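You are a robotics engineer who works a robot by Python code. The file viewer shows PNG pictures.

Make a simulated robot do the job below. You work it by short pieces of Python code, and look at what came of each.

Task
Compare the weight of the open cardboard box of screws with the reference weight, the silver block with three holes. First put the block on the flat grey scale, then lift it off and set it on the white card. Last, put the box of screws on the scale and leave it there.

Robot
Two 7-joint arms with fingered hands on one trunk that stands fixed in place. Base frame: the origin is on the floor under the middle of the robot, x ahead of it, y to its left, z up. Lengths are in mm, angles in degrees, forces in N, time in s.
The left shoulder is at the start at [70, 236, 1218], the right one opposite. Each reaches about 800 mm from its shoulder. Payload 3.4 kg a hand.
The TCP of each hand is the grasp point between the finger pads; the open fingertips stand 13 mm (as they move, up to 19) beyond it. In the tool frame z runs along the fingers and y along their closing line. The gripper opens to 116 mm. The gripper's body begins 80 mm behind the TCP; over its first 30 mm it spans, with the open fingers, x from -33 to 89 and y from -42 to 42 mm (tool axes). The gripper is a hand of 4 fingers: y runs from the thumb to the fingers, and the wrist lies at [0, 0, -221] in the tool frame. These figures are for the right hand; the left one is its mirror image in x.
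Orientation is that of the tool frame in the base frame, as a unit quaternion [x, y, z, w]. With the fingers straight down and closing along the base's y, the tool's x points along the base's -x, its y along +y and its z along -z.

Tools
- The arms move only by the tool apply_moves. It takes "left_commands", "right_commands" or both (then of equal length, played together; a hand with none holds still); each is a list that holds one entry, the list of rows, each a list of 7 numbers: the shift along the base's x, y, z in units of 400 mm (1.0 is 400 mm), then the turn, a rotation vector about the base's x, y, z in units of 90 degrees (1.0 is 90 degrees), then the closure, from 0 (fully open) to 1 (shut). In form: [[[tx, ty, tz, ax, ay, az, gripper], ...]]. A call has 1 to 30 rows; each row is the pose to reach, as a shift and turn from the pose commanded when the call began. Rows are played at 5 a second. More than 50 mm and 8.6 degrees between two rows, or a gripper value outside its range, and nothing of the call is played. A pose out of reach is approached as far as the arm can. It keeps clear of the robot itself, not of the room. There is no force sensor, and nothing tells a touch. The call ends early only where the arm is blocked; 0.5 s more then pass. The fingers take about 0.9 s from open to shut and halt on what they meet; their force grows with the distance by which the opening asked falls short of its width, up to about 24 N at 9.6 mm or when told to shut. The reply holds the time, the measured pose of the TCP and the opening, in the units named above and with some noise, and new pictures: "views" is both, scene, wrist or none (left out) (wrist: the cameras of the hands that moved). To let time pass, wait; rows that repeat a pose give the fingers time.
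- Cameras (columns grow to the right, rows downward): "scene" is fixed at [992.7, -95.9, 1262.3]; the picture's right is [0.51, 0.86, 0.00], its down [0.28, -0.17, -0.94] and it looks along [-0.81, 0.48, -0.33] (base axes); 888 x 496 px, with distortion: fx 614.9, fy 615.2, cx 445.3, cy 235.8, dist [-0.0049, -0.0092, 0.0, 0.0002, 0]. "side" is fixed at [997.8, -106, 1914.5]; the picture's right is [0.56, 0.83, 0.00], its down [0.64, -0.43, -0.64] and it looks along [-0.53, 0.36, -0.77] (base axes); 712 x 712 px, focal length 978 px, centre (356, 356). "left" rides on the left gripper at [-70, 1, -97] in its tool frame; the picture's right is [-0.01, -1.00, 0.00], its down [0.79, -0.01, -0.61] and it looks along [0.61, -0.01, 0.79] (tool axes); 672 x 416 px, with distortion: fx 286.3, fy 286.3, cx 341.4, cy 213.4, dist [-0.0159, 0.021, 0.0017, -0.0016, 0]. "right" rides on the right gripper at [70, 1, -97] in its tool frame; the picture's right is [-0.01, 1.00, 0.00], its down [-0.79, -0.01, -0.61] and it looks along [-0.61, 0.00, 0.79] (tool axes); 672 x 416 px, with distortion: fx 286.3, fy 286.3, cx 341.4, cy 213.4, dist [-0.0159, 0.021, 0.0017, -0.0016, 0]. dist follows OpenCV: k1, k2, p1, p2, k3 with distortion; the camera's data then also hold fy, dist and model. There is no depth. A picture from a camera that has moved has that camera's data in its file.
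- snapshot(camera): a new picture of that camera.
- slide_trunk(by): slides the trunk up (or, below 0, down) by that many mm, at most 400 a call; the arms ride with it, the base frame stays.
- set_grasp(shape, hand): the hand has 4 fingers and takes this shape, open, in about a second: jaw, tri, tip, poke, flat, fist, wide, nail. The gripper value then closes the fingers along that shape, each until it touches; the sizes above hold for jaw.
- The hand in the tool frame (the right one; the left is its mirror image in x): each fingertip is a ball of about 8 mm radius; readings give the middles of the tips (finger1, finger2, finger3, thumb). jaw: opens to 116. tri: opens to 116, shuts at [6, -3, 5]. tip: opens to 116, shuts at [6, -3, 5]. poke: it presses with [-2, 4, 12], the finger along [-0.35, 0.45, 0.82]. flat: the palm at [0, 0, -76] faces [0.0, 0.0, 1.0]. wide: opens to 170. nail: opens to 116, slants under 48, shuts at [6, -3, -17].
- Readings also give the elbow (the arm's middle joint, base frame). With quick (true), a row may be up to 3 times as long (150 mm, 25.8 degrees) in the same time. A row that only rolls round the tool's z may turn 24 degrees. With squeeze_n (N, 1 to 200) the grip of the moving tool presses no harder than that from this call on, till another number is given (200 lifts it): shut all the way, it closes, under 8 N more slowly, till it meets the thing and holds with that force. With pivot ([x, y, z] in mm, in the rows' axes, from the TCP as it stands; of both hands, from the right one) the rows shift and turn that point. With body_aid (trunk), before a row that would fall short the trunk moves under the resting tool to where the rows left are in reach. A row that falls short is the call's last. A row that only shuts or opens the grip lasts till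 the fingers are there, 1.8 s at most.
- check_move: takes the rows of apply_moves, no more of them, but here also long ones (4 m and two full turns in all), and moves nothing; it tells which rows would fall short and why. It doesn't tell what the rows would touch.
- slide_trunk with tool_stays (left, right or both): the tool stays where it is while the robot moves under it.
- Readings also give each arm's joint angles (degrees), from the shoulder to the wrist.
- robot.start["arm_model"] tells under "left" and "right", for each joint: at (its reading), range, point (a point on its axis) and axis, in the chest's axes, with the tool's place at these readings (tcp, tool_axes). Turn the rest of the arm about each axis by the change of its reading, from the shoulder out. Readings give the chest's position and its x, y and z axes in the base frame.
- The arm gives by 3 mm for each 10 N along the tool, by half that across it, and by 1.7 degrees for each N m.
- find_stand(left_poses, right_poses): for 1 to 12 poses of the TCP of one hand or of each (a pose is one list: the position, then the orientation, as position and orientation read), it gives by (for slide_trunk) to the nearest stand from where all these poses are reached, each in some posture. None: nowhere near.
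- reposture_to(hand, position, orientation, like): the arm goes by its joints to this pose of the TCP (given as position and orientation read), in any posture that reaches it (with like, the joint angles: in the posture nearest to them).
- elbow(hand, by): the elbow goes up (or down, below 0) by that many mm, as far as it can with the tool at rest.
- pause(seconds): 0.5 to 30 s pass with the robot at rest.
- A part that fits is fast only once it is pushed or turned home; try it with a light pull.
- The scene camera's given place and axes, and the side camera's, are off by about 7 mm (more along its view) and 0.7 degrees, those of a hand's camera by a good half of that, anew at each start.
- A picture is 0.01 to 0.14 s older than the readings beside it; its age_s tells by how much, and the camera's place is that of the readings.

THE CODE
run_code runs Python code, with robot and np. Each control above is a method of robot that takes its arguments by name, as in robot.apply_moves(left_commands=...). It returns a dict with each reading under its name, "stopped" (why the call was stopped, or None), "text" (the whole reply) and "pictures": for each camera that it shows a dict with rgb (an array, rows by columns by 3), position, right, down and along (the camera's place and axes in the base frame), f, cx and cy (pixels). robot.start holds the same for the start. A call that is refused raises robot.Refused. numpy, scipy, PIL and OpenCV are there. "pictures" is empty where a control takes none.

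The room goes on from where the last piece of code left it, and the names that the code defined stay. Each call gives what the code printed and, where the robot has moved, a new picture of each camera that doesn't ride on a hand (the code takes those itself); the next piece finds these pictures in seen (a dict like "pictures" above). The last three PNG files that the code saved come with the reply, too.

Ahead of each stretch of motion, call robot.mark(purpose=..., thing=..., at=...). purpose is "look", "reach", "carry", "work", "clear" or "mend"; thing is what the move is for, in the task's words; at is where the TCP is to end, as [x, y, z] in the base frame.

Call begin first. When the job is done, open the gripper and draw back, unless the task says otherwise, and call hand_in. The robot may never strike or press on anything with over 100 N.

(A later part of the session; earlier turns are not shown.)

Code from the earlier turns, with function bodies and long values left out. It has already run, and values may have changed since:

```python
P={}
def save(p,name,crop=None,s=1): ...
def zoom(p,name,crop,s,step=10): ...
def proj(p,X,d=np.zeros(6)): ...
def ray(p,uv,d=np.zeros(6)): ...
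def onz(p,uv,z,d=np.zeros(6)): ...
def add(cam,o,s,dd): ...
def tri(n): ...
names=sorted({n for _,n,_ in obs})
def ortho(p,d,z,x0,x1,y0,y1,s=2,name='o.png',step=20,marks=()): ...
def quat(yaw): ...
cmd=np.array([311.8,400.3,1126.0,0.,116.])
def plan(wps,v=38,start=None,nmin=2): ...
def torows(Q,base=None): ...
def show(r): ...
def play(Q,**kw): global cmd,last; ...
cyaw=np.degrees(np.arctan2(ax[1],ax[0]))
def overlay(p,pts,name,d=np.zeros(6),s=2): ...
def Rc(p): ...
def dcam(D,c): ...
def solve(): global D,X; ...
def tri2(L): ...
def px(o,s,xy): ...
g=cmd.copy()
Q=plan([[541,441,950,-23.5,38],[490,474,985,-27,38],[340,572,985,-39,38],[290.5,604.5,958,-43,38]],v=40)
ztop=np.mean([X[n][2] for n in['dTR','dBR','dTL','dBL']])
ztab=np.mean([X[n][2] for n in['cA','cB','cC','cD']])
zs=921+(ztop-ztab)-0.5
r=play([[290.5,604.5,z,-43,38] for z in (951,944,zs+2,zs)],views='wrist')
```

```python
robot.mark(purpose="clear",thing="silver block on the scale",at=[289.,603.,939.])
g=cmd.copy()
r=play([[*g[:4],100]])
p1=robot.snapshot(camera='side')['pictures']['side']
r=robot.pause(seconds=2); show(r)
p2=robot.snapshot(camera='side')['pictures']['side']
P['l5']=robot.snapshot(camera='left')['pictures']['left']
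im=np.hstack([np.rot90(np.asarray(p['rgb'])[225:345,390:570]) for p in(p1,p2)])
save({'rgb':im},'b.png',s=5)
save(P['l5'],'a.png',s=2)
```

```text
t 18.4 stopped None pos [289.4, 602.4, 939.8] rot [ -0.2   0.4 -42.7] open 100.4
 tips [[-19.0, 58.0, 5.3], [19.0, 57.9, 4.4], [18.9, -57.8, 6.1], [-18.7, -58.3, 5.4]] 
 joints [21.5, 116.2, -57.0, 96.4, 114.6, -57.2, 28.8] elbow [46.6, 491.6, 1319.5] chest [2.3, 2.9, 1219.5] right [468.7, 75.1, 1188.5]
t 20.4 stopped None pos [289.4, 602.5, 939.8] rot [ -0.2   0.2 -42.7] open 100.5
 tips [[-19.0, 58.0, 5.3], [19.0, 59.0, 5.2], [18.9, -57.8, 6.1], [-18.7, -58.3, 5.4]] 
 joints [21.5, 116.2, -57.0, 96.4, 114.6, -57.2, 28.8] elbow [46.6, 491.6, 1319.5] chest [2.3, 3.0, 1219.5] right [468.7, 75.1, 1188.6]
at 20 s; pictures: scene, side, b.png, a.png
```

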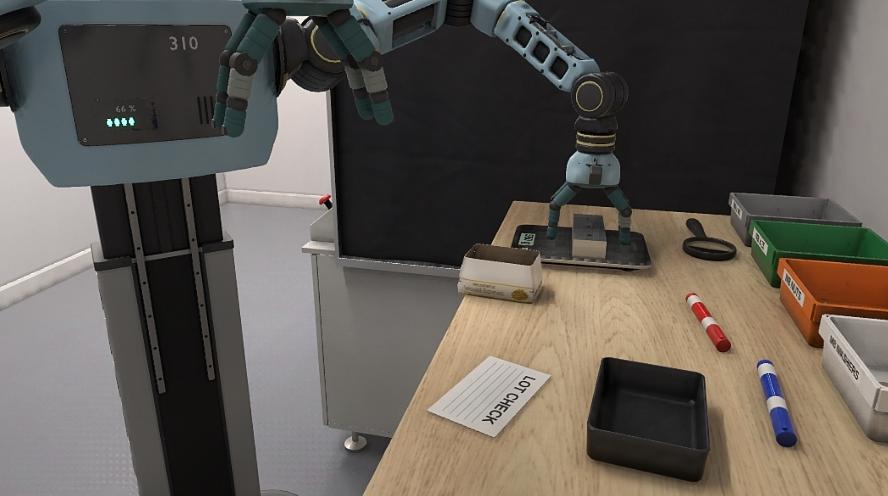

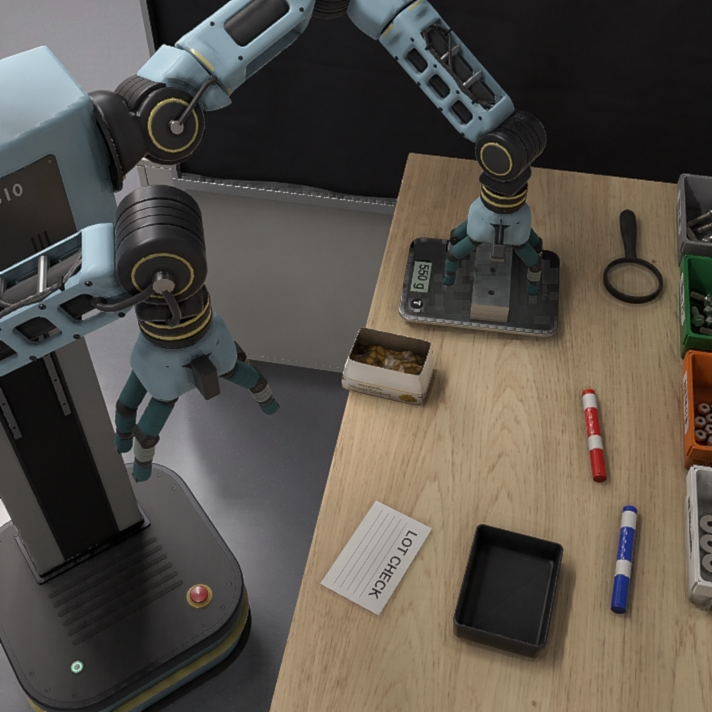

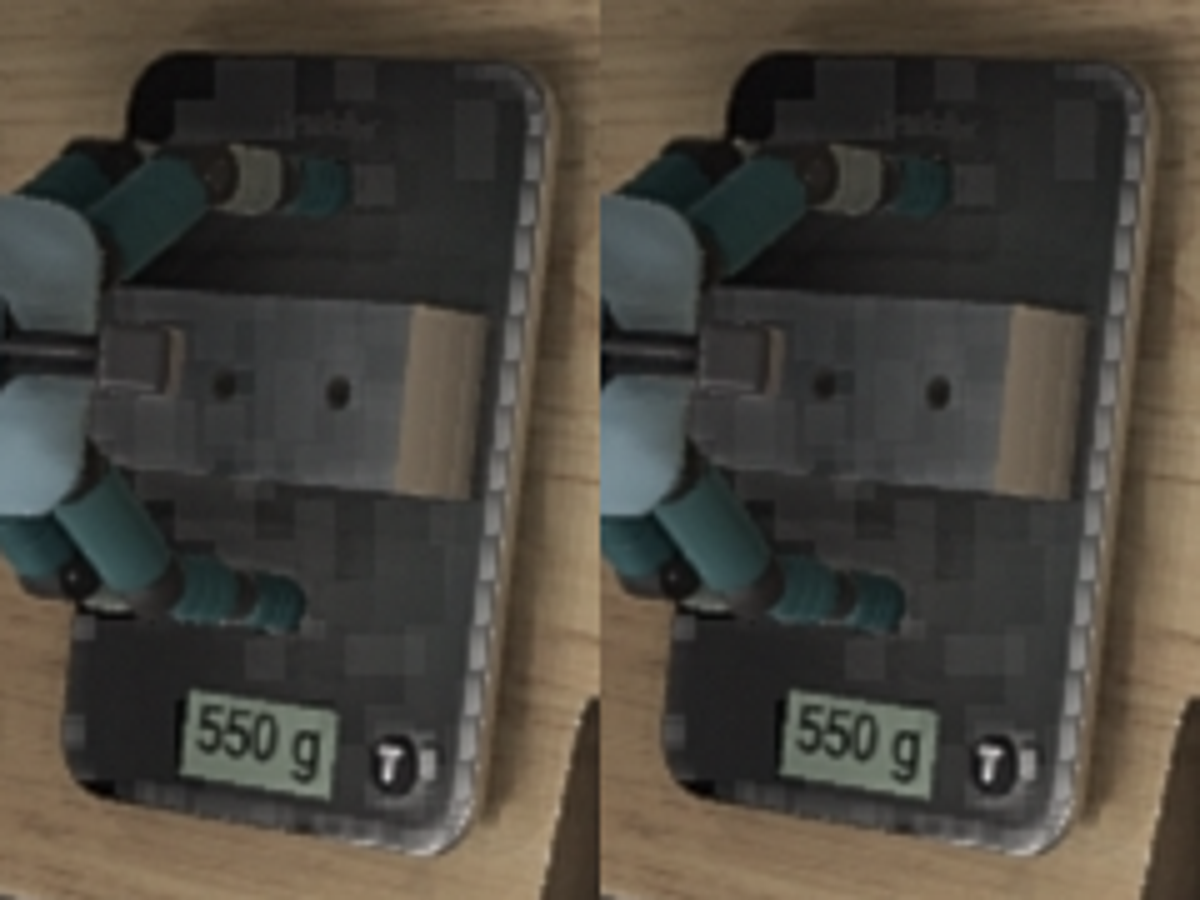

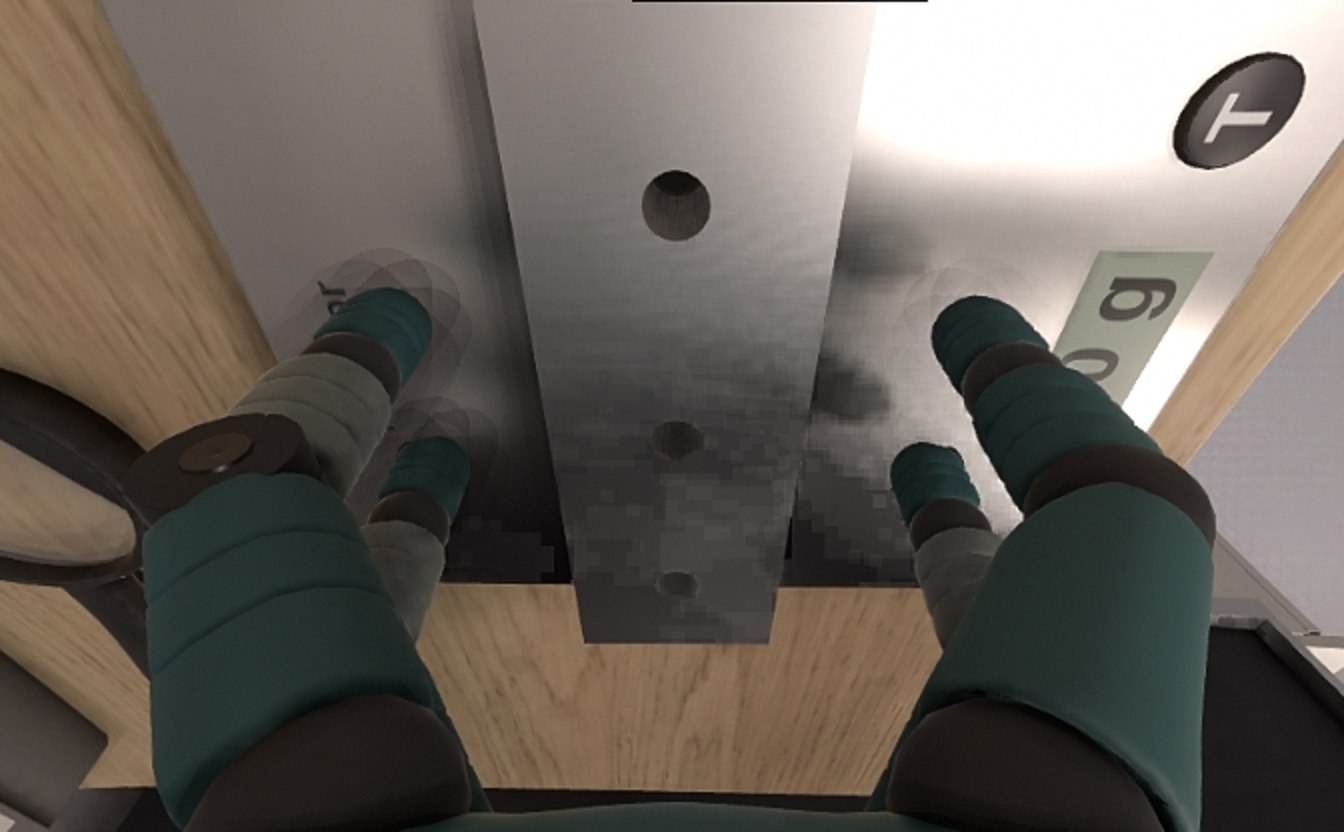

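```python
robot.mark(purpose="reach",thing="silver block on the scale",at=[289.,603.,939.])
g=cmd.copy()
r=play([[*g[:4],78],[*g[:4],56],[*g[:4],38]],views='wrist',squeeze_n=18)
save(r['pictures']['left'],'a.png',s=1.5)
cc=np.mean([X[n] for n in['cA','cB','cC','cD']],0)
Qc=plan([[293,602,968,-43,38],[345,555,1005,-46,38],[470,390,1005,-56,38],[535,258,985,-63,38],[cc[0]+1.3,cc[1]+1,945,cyaw,38]],v=42)
print(cc,len(Qc)); print(robot.check_move(left_commands=[torows(Qc)])['text'])
pn=robot.snapshot(camera='side')['pictures']['side']
ortho(pn,D['side'],935,260,760,100,500,2,'b.png',marks=[cc])
```

```text
t 23.3 stopped None pos [289.8, 602.7, 939.5] rot [ -0.2   0.4 -42.7] open 44.5
 tips [[-18.8, 31.1, 3.6], [18.9, 31.2, 4.0], [18.8, -29.3, 4.1], [-18.9, -29.3, 4.4]] 
 joints [21.4, 116.1, -56.9, 96.5, 114.5, -57.1, 29.0] elbow [49.1, 491.1, 1317.2] chest [2.3, 3.4, 1219.5] right [468.7, 75.4, 1188.6]
[544.8 229.8 900.8] 19
every row is in reach
left fingertips at the last pose, as now bent (base frame): [[581.0, 226.0, 942.0], [565.0, 260.0, 942.0], [510.0, 234.0, 942.0], [527.0, 200.0, 942.0]]
at 23 s; pictures: scene, side, a.png, b.png
```

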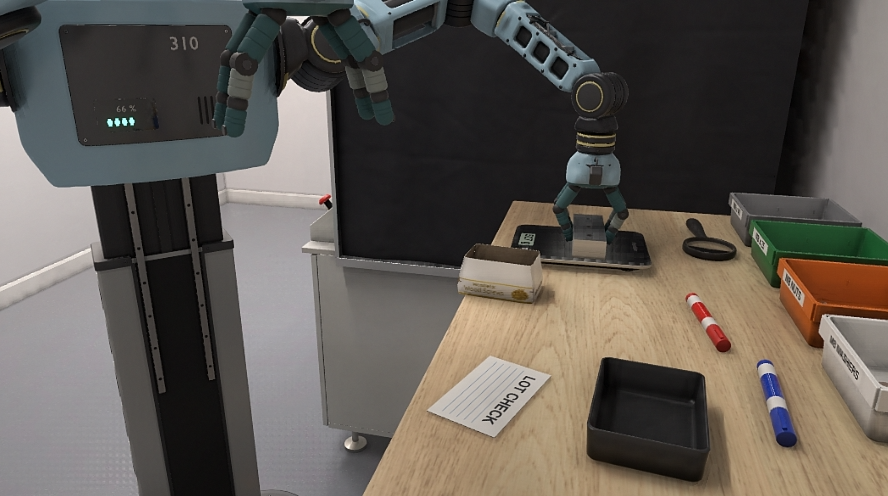

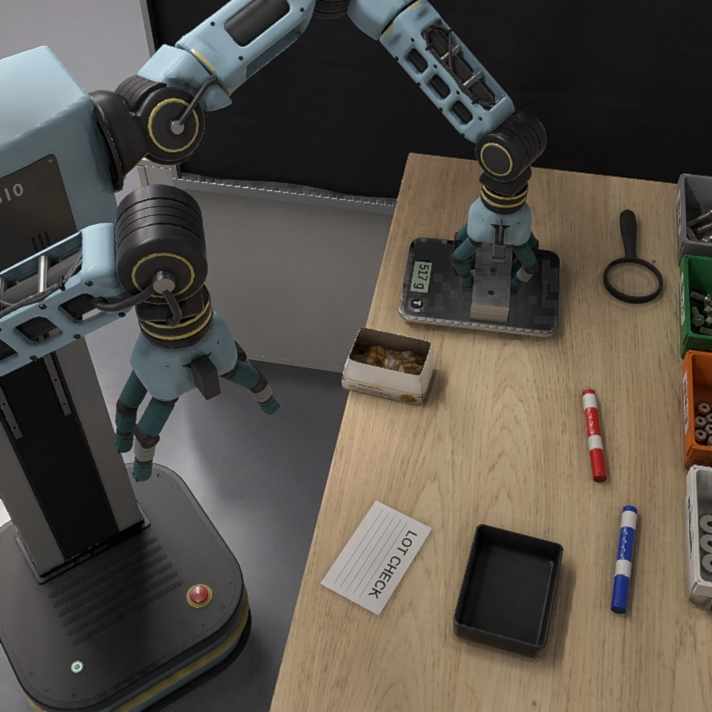

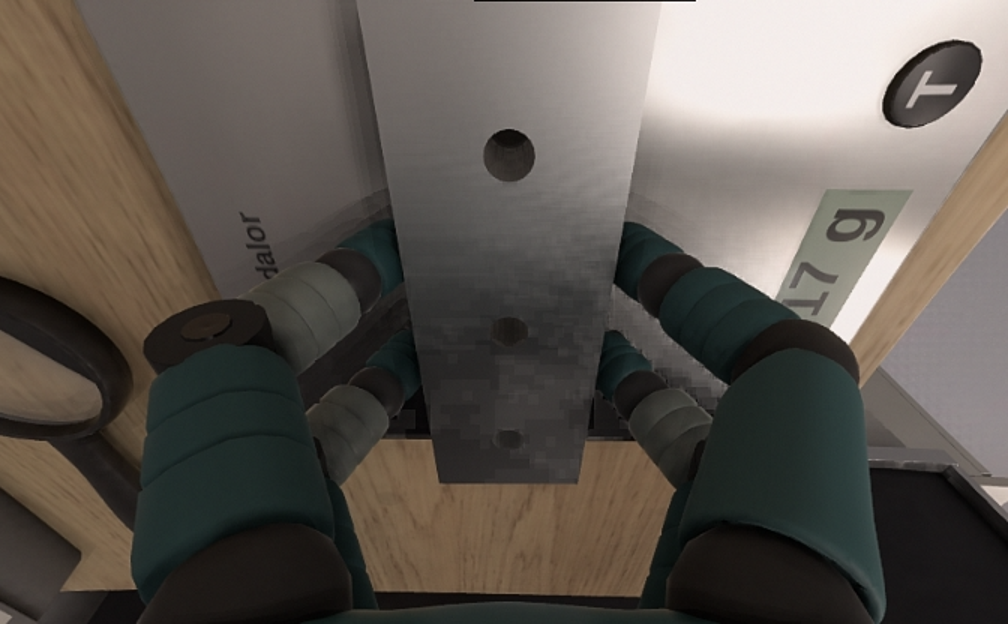

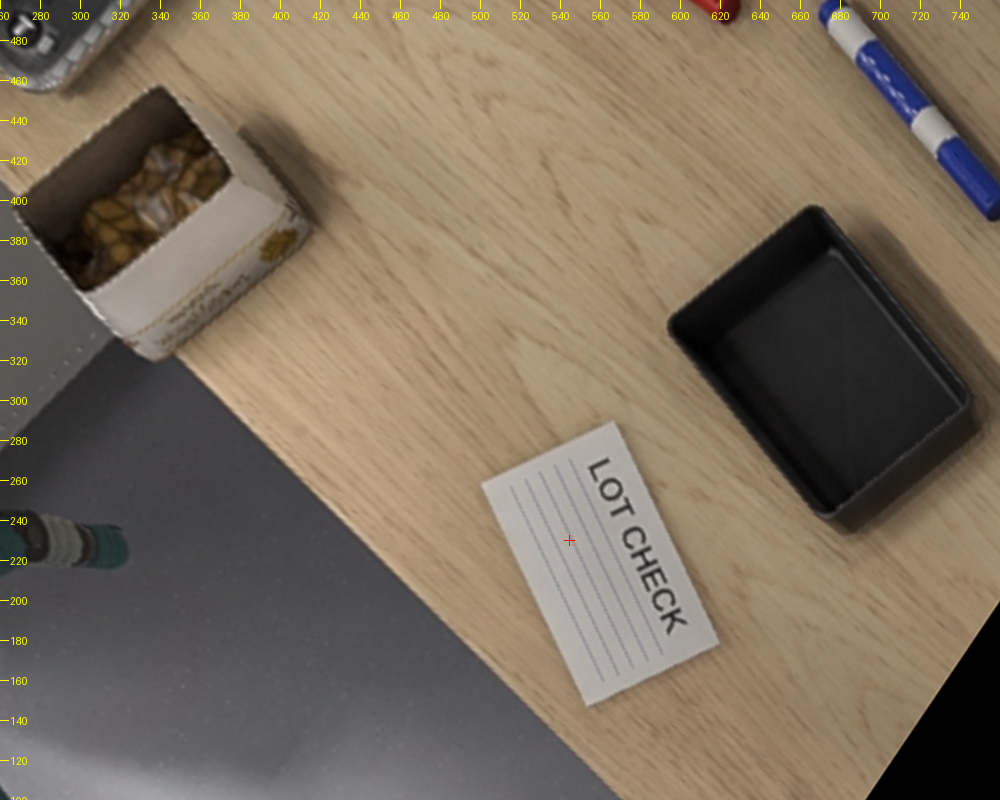

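```python
robot.mark(purpose="carry",thing="silver block onto the white card",at=[float(cc[0]),float(cc[1]),922.])
r=play(Qc,views='wrist')
P['l6']=r['pictures']['left']
overlay(P['l6'],[X[n] for n in['cA','cB','cC','cD']],'a.png',dcam(D,'l6'))
```

```text
t 28.4 stopped None pos [545.4, 229.9, 945.3] rot [ -0.1   0.4 -64.4] open 44.5
 tips [[-18.8, 31.1, 3.6], [18.9, 31.2, 4.0], [18.8, -29.3, 4.1], [-18.9, -29.3, 4.4]] 
 joints [73.8, 41.4, -75.1, 81.9, 77.3, -92.4, 64.3] elbow [286.7, 396.7, 1161.9] chest [5.1, 1.1, 1219.2] right [469.4, 75.5, 1188.6]
at 28 s; pictures: scene, side, a.png
```

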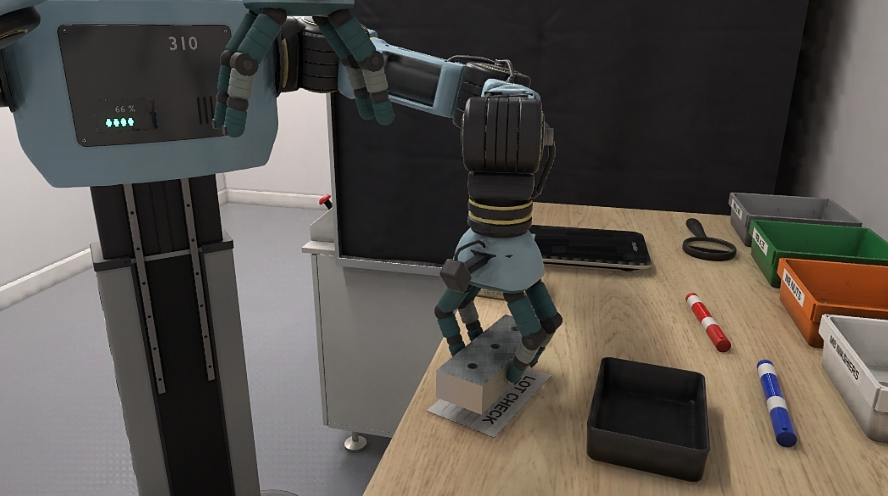

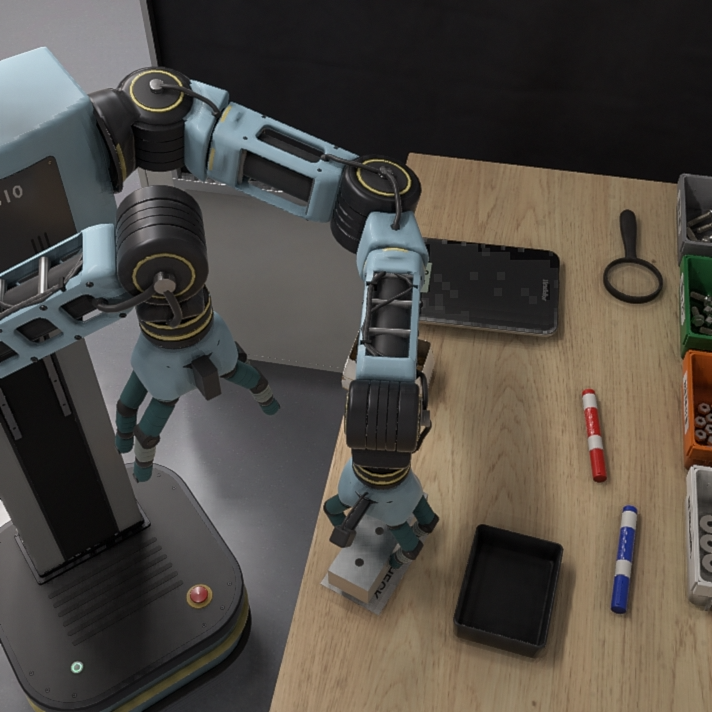

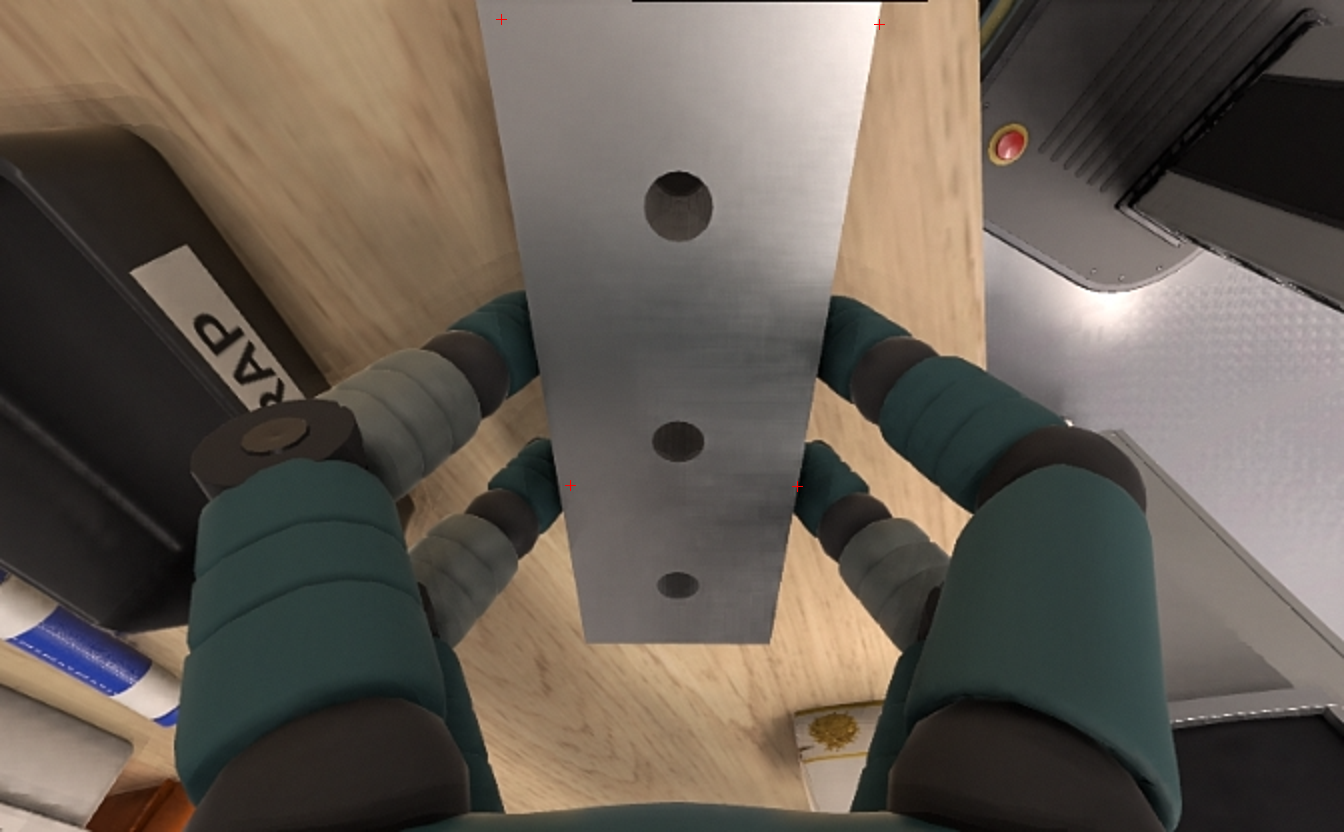

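```python
robot.mark(purpose="carry",thing="silver block onto the white card",at=[float(cc[0]),float(cc[1]),922.])
g=cmd.copy()
r=play([[g[0]-1,g[1]-.3,z,g[3],38] for z in (937,928,923,920.8)],views='wrist')
save(r['pictures']['left'],'a.png',s=1.5)
zoom(robot.snapshot(camera='scene')['pictures']['scene'],'b.png',(400,280,600,460),5)
```

```text
t 29.6 stopped None pos [544.4, 228.6, 923.7] rot [  0.   -0.1 -64.3] open 44.5
 tips [[-18.8, 31.1, 3.6], [18.9, 31.2, 4.0], [18.8, -29.3, 4.1], [-18.9, -29.3, 4.4]] 
 joints [71.5, 41.0, -75.7, 81.2, 75.8, -89.5, 64.1] elbow [283.9, 395.9, 1156.0] chest [4.7, 1.6, 1220.0] right [469.7, 76.4, 1189.0]
at 30 s; pictures: scene, side, a.png, b.png
```

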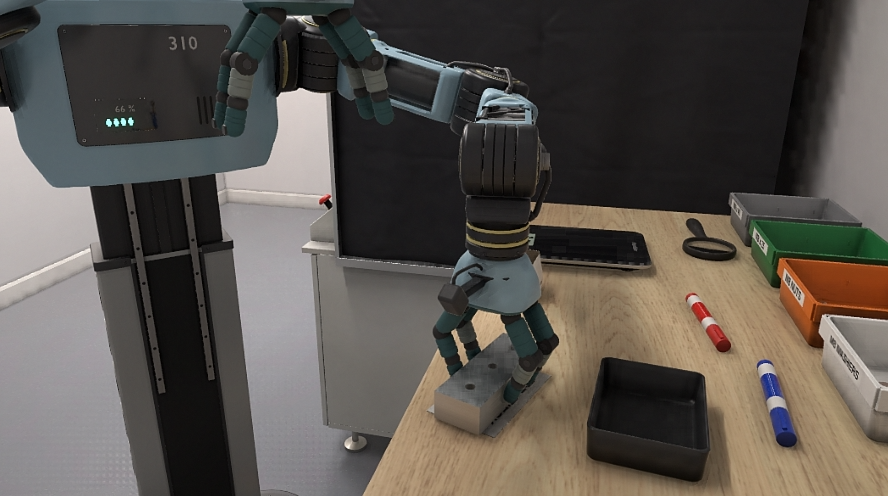

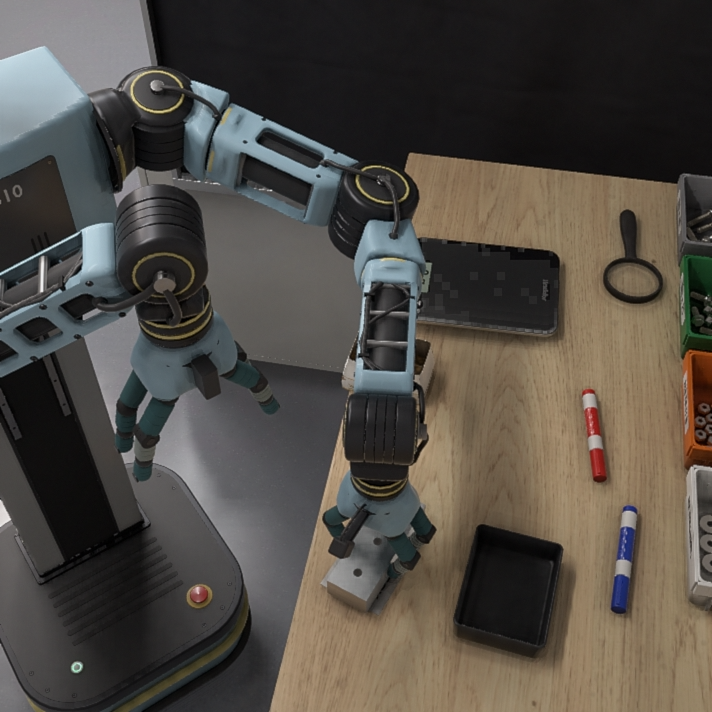

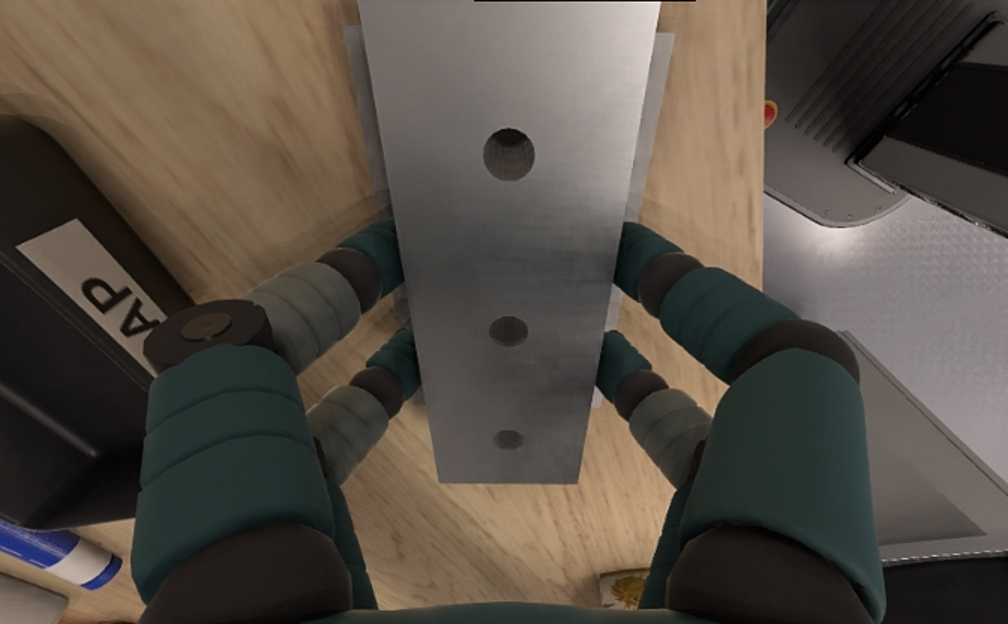

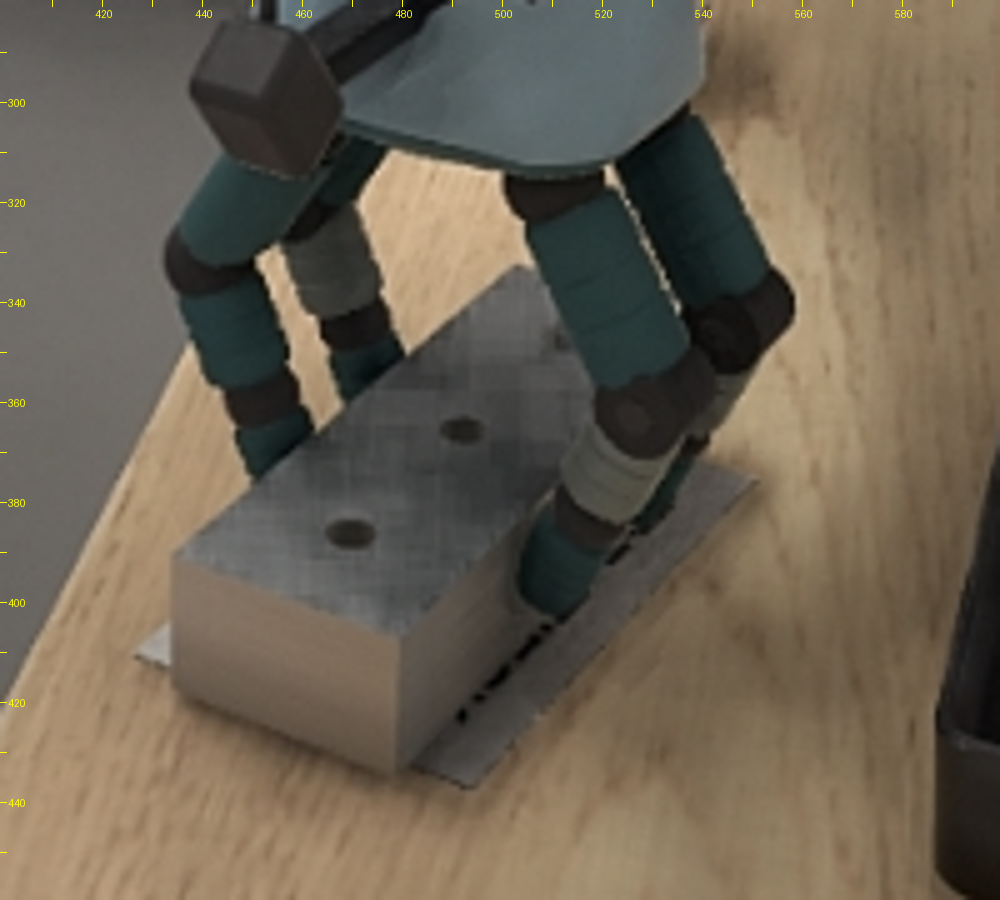

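```python
g=cmd.copy()
xc=np.mean([X[n] for n in['xFL','xFR','xNL','xNR']],0); xy=39-180
st=np.array([*g[:4],88])
Q=plan([[g[0],g[1],962,g[3],88],[505,262,1005,-80,94],[375,365,1012,-130,102],[xc[0]+1.3,xc[1]+.8,990,xy,102]],v=42,start=st)
print(xc,len(Q)); t=robot.check_move(left_commands=[torows(Q)])['text']; print(t)
assert t.startswith('every row')
robot.mark(purpose="clear",thing="silver block on the white card",at=[float(g[0]),float(g[1]),962.])
r=play([st])
robot.mark(purpose="reach",thing="open cardboard box of screws",at=[float(xc[0]),float(xc[1]),922.])
r=play(Q,views='wrist')
P['l7']=r['pictures']['left']
overlay(P['l7'],[X[n] for n in names if n[0] in 'xdT'],'a.png',dcam(D,'l7'))
```

```text
[334.3 395.1 954.3] 17
every row is in reach
left fingertips at the last pose, as now bent (base frame): [[339.0, 358.0, 987.0], [369.0, 382.0, 987.0], [331.0, 429.0, 987.0], [301.0, 405.0, 987.0]]
t 30.8 stopped None pos [545.2, 229.6, 922.0] rot [ -0.1  -0.2 -64.3] open 88.1
 tips [[-19.8, 51.9, 5.0], [19.3, 51.4, 4.8], [18.5, -52.9, 4.2], [-19.0, -52.5, 4.9]] 
 joints [71.2, 41.1, -75.7, 81.2, 75.8, -89.2, 63.9] elbow [283.9, 395.9, 1156.0] chest [4.6, 1.3, 1219.9] right [470.0, 76.1, 1188.8]
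t 34.8 stopped None pos [334.7, 395.6, 991.2] rot [   0.3   -0.3 -140.8] open 102.0
 tips [[-19.0, 59.2, 4.1], [18.7, 59.4, 5.2], [19.0, -59.2, 4.2], [-19.1, -58.9, 5.8]] 
 joints [68.0, 100.9, -70.4, 128.3, 91.8, -85.7, -22.9] elbow [49.3, 510.2, 1234.0] chest [2.2, 2.6, 1215.7] right [470.1, 76.3, 1188.7]
at 35 s; pictures: scene, side, a.png
```

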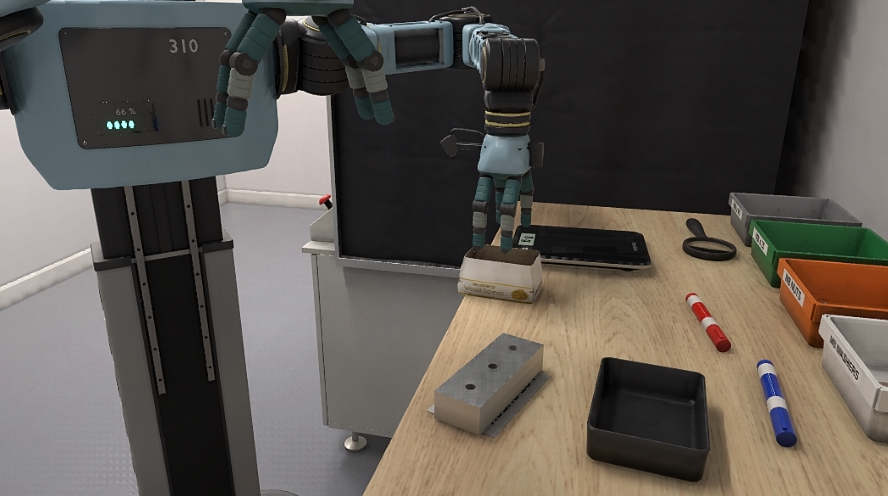

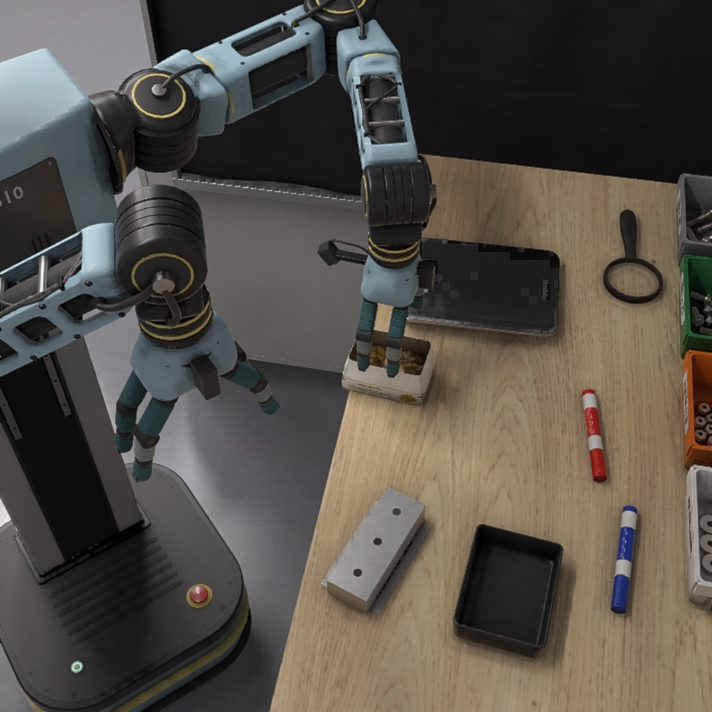

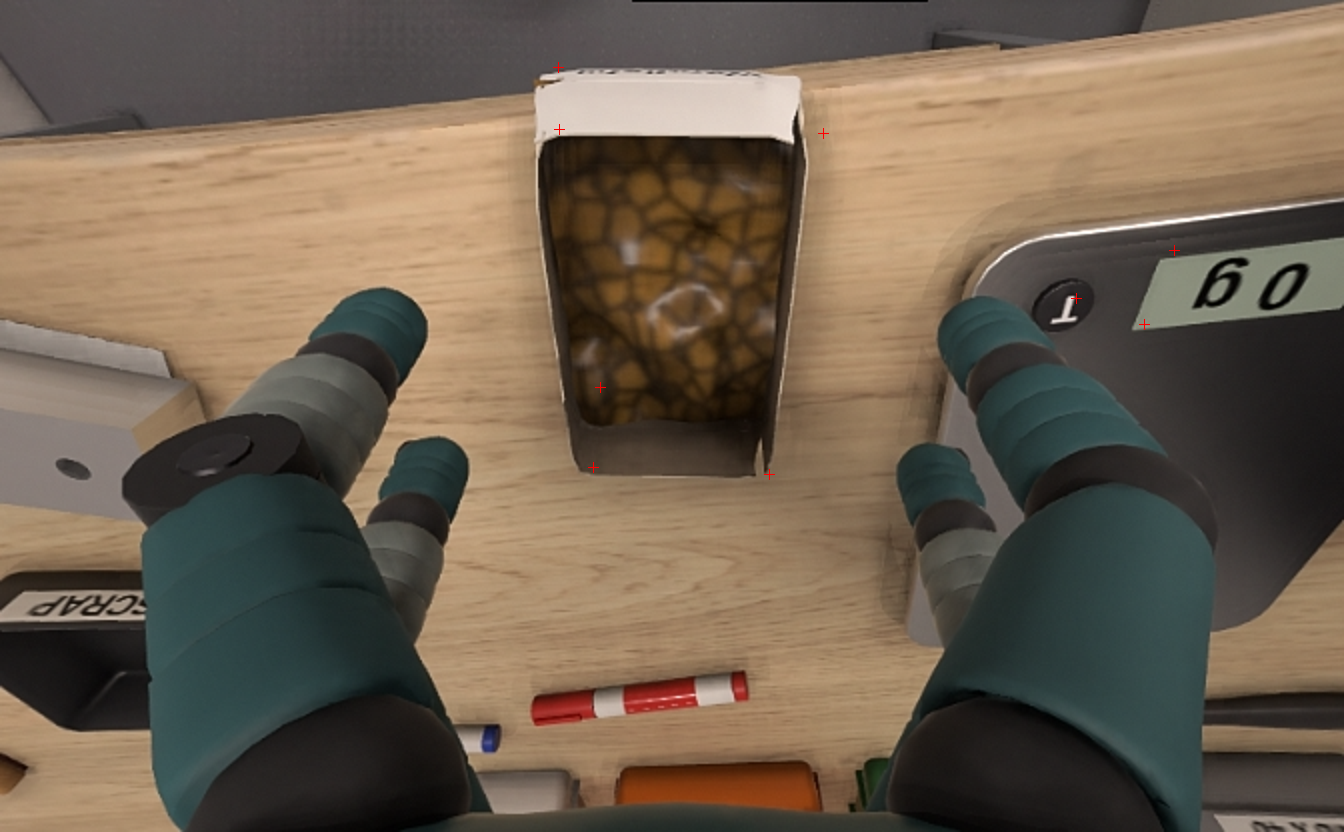

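```python
d7=dcam(D,'l7')
C=np.array([onz(P['l7'],px((0,0),2,q),954.3,d7) for q in [(538,140),(806,142),(768,474),(579,474)]])
print(C,C.mean(0)); a=C[0]+C[1]-C[2]-C[3]; print(np.degrees(np.arctan2(a[1],a[0])))
for q in [(535,82),(801,78)]: print(onz(P['l7'],px((0,0),2,q),915,d7))
print('T',onz(P['l7'],px((0,0),2,(1063,305)),919,d7),X['T'])
```

```text
[[318.9 341.5 954.3]
 [282.8 385.5 954.3]
 [355.6 446.2 954.3]
 [393.3 400.9 954.3]] [337.7 393.5 954.3]
-140.78482920870533
[319.  331.5 915. ]
[274.1 384.  915. ]
T [263.6 493.2 919. ] [259.7 495.  918.4]
at 35 s; pictures: none, as the robot has not moved
```

```python
g=cmd.copy()
robot.mark(purpose="reach",thing="open cardboard box of screws",at=[337.7,393.5,921.])
Q=plan([[g[0]+3,g[1]-2.1,965,xy,100],[g[0]+3,g[1]-2.1,920,xy,96]],v=26)
r=play(Q,views='wrist')
save(r['pictures']['left'],'a.png',s=2)
```

```text
t 36.6 stopped None pos [338.8, 393.0, 920.4] rot [   0.    -0.3 -141. ] open 94.8
 tips [[-19.7, 57.1, 4.1], [19.7, 55.9, 4.0], [18.8, -55.2, 5.3], [-19.4, -56.0, 4.5]] 
 joints [60.7, 97.1, -76.8, 125.7, 83.4, -74.9, -21.1] elbow [68.8, 510.6, 1224.5] chest [2.1, 2.6, 1215.7] right [469.9, 76.2, 1188.8]
at 37 s; pictures: scene, side, a.png
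```

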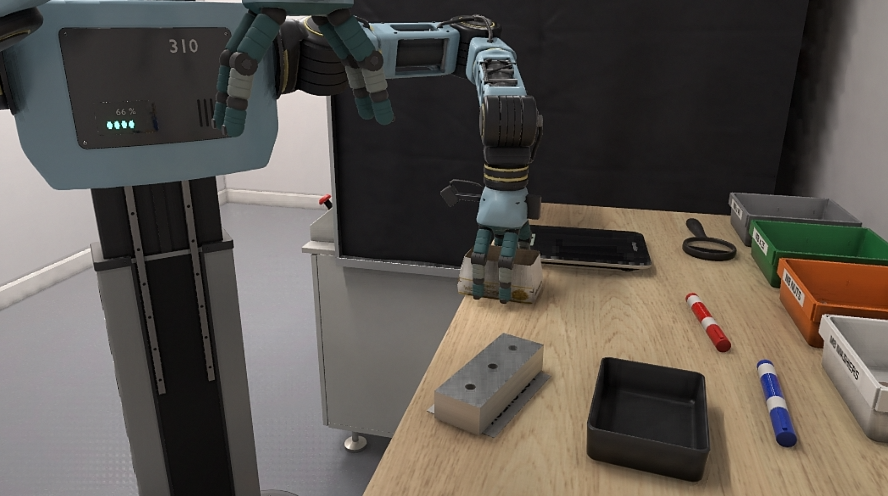

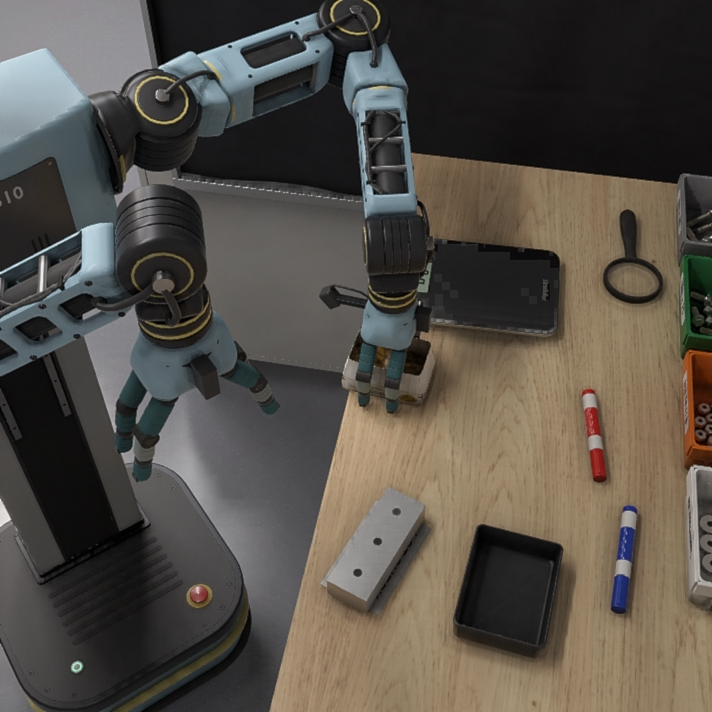

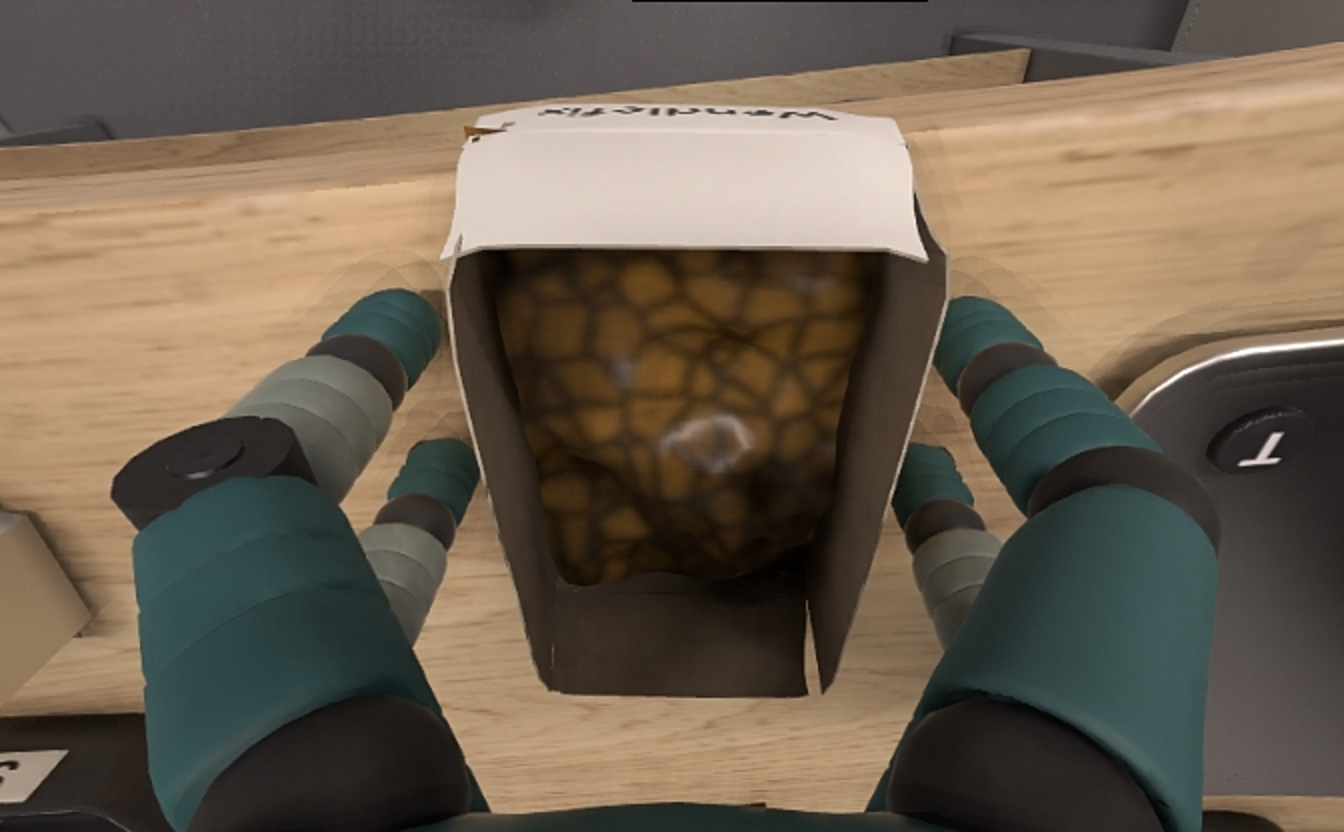

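```python
g=cmd.copy()
r=play([[*g[:4],76],[*g[:4],54]],views='wrist',squeeze_n=16)
P['l8']=r['pictures']['left']
save(P['l8'],'a.png',s=2)
zoom(robot.snapshot(camera='scene')['pictures']['scene'],'b.png',(430,180,590,320),6)
```

```text
t 38.0 stopped None pos [338.9, 393.0, 920.2] rot [   0.1   -0.4 -141. ] open 67.3
 tips [[-18.6, 41.1, 5.0], [18.7, 41.5, 4.7], [18.7, -41.0, 5.8], [-19.9, -41.3, 4.9]] 
 joints [60.7, 97.2, -76.8, 125.7, 83.3, -74.8, -21.2] elbow [68.8, 510.6, 1224.5] chest [2.2, 2.8, 1215.7] right [469.9, 76.4, 1188.8]
at 38 s; pictures: scene, side, a.png, b.png
```

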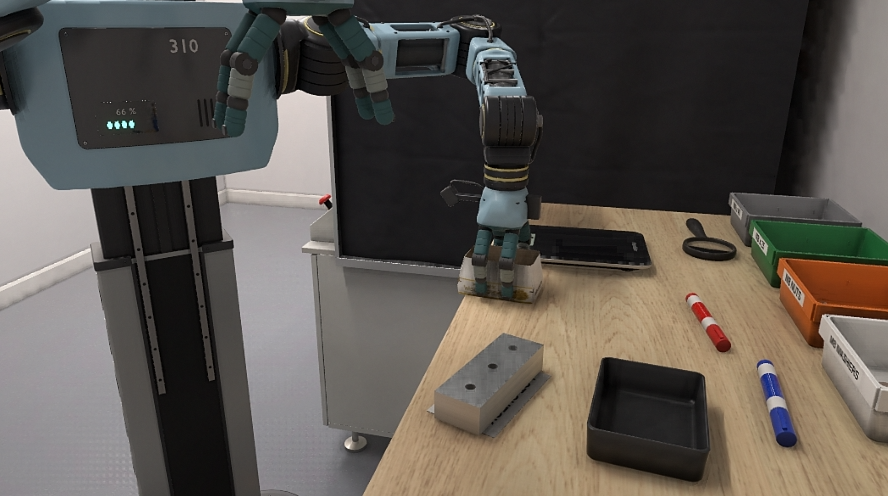

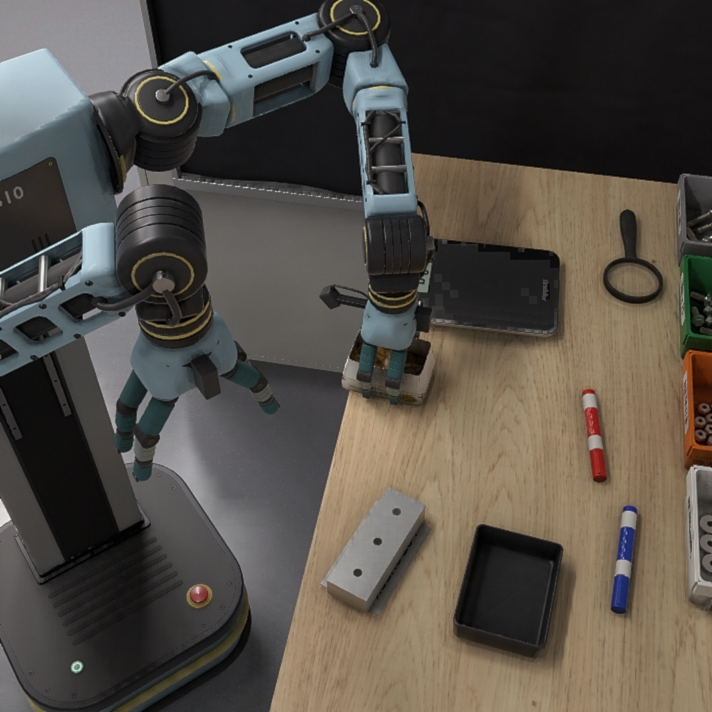

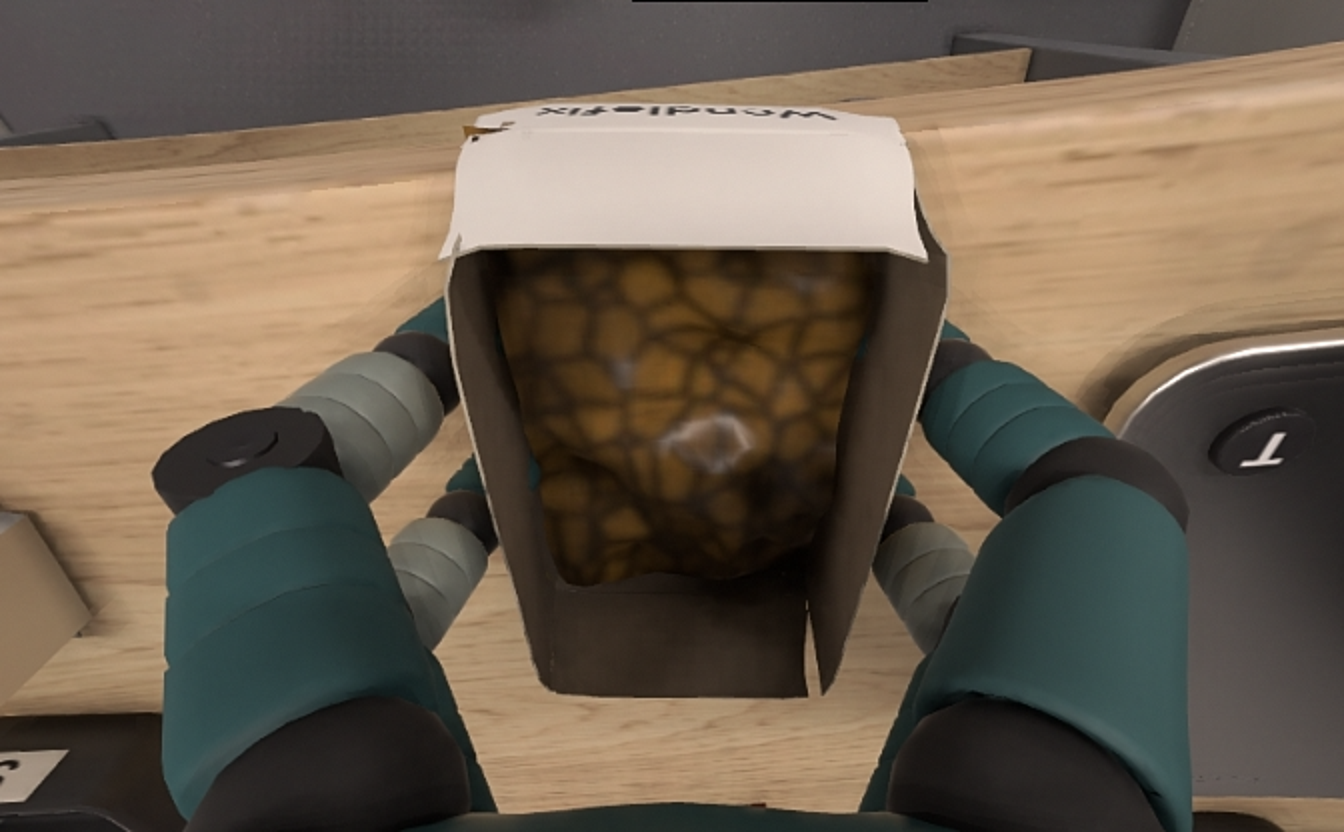

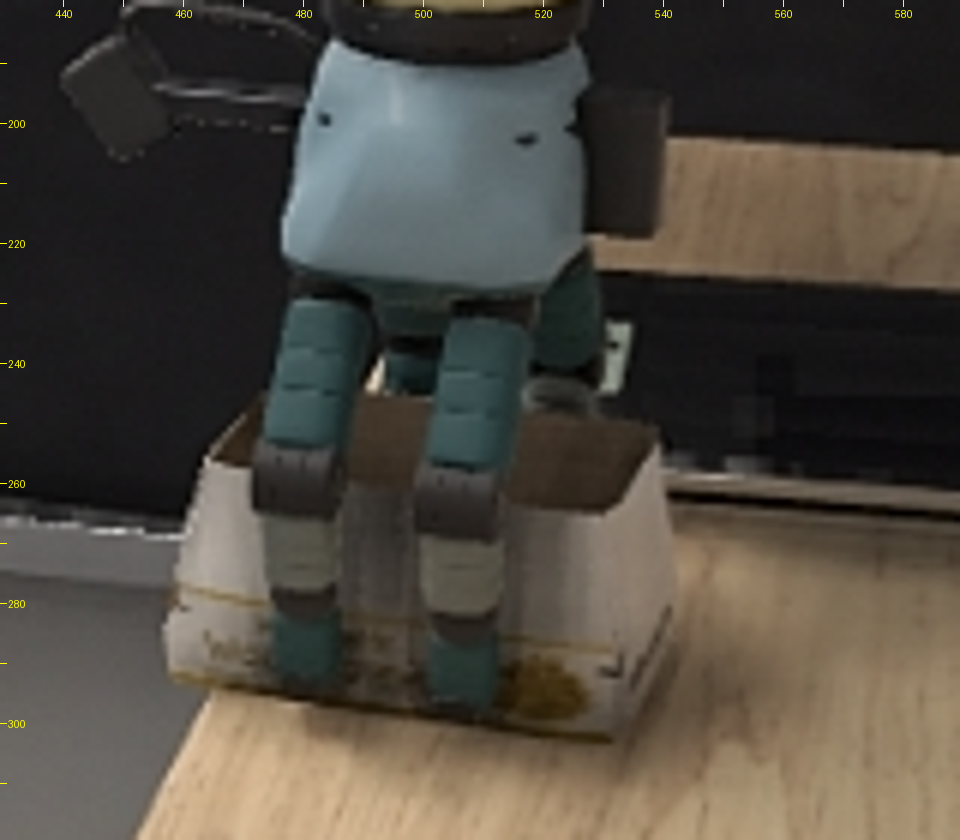

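```python
g=cmd.copy()
robot.mark(purpose="carry",thing="box of screws onto the scale",at=[292.,605.,937.])
Q=plan([[g[0]+2,g[1]+3,950,xy,54],[338,450,978,-139,54],[305,570,978,-134.5,54],[293,605,956,-133,54]],v=36)
print(len(Q)); t=robot.check_move(left_commands=[torows(Q)])['text']; print(t); assert t.startswith('every row')
r=play(Q,views='wrist')
P['l9']=r['pictures']['left']
save(P['l9'],'a.png',s=2)
```

```text
11
every row is in reach
left fingertips at the last pose, as now bent (base frame): [[309.0, 562.0, 952.0], [335.0, 589.0, 952.0], [275.0, 645.0, 952.0], [249.0, 617.0, 952.0]]
t 40.8 stopped None pos [291.7, 602.6, 957.4] rot [   0.    -0.1 -133.1] open 66.7
 tips [[-18.6, 41.1, 5.0], [18.7, 41.5, 4.7], [18.7, -41.0, 5.8], [-18.5, -41.3, 4.4]] 
 joints [70.9, 110.2, -84.3, 96.8, 95.0, -77.0, -56.7] elbow [4.6, 503.1, 1246.8] chest [3.7, 3.3, 1221.7] right [470.1, 76.6, 1188.8]
at 41 s; pictures: scene, side, a.png
```

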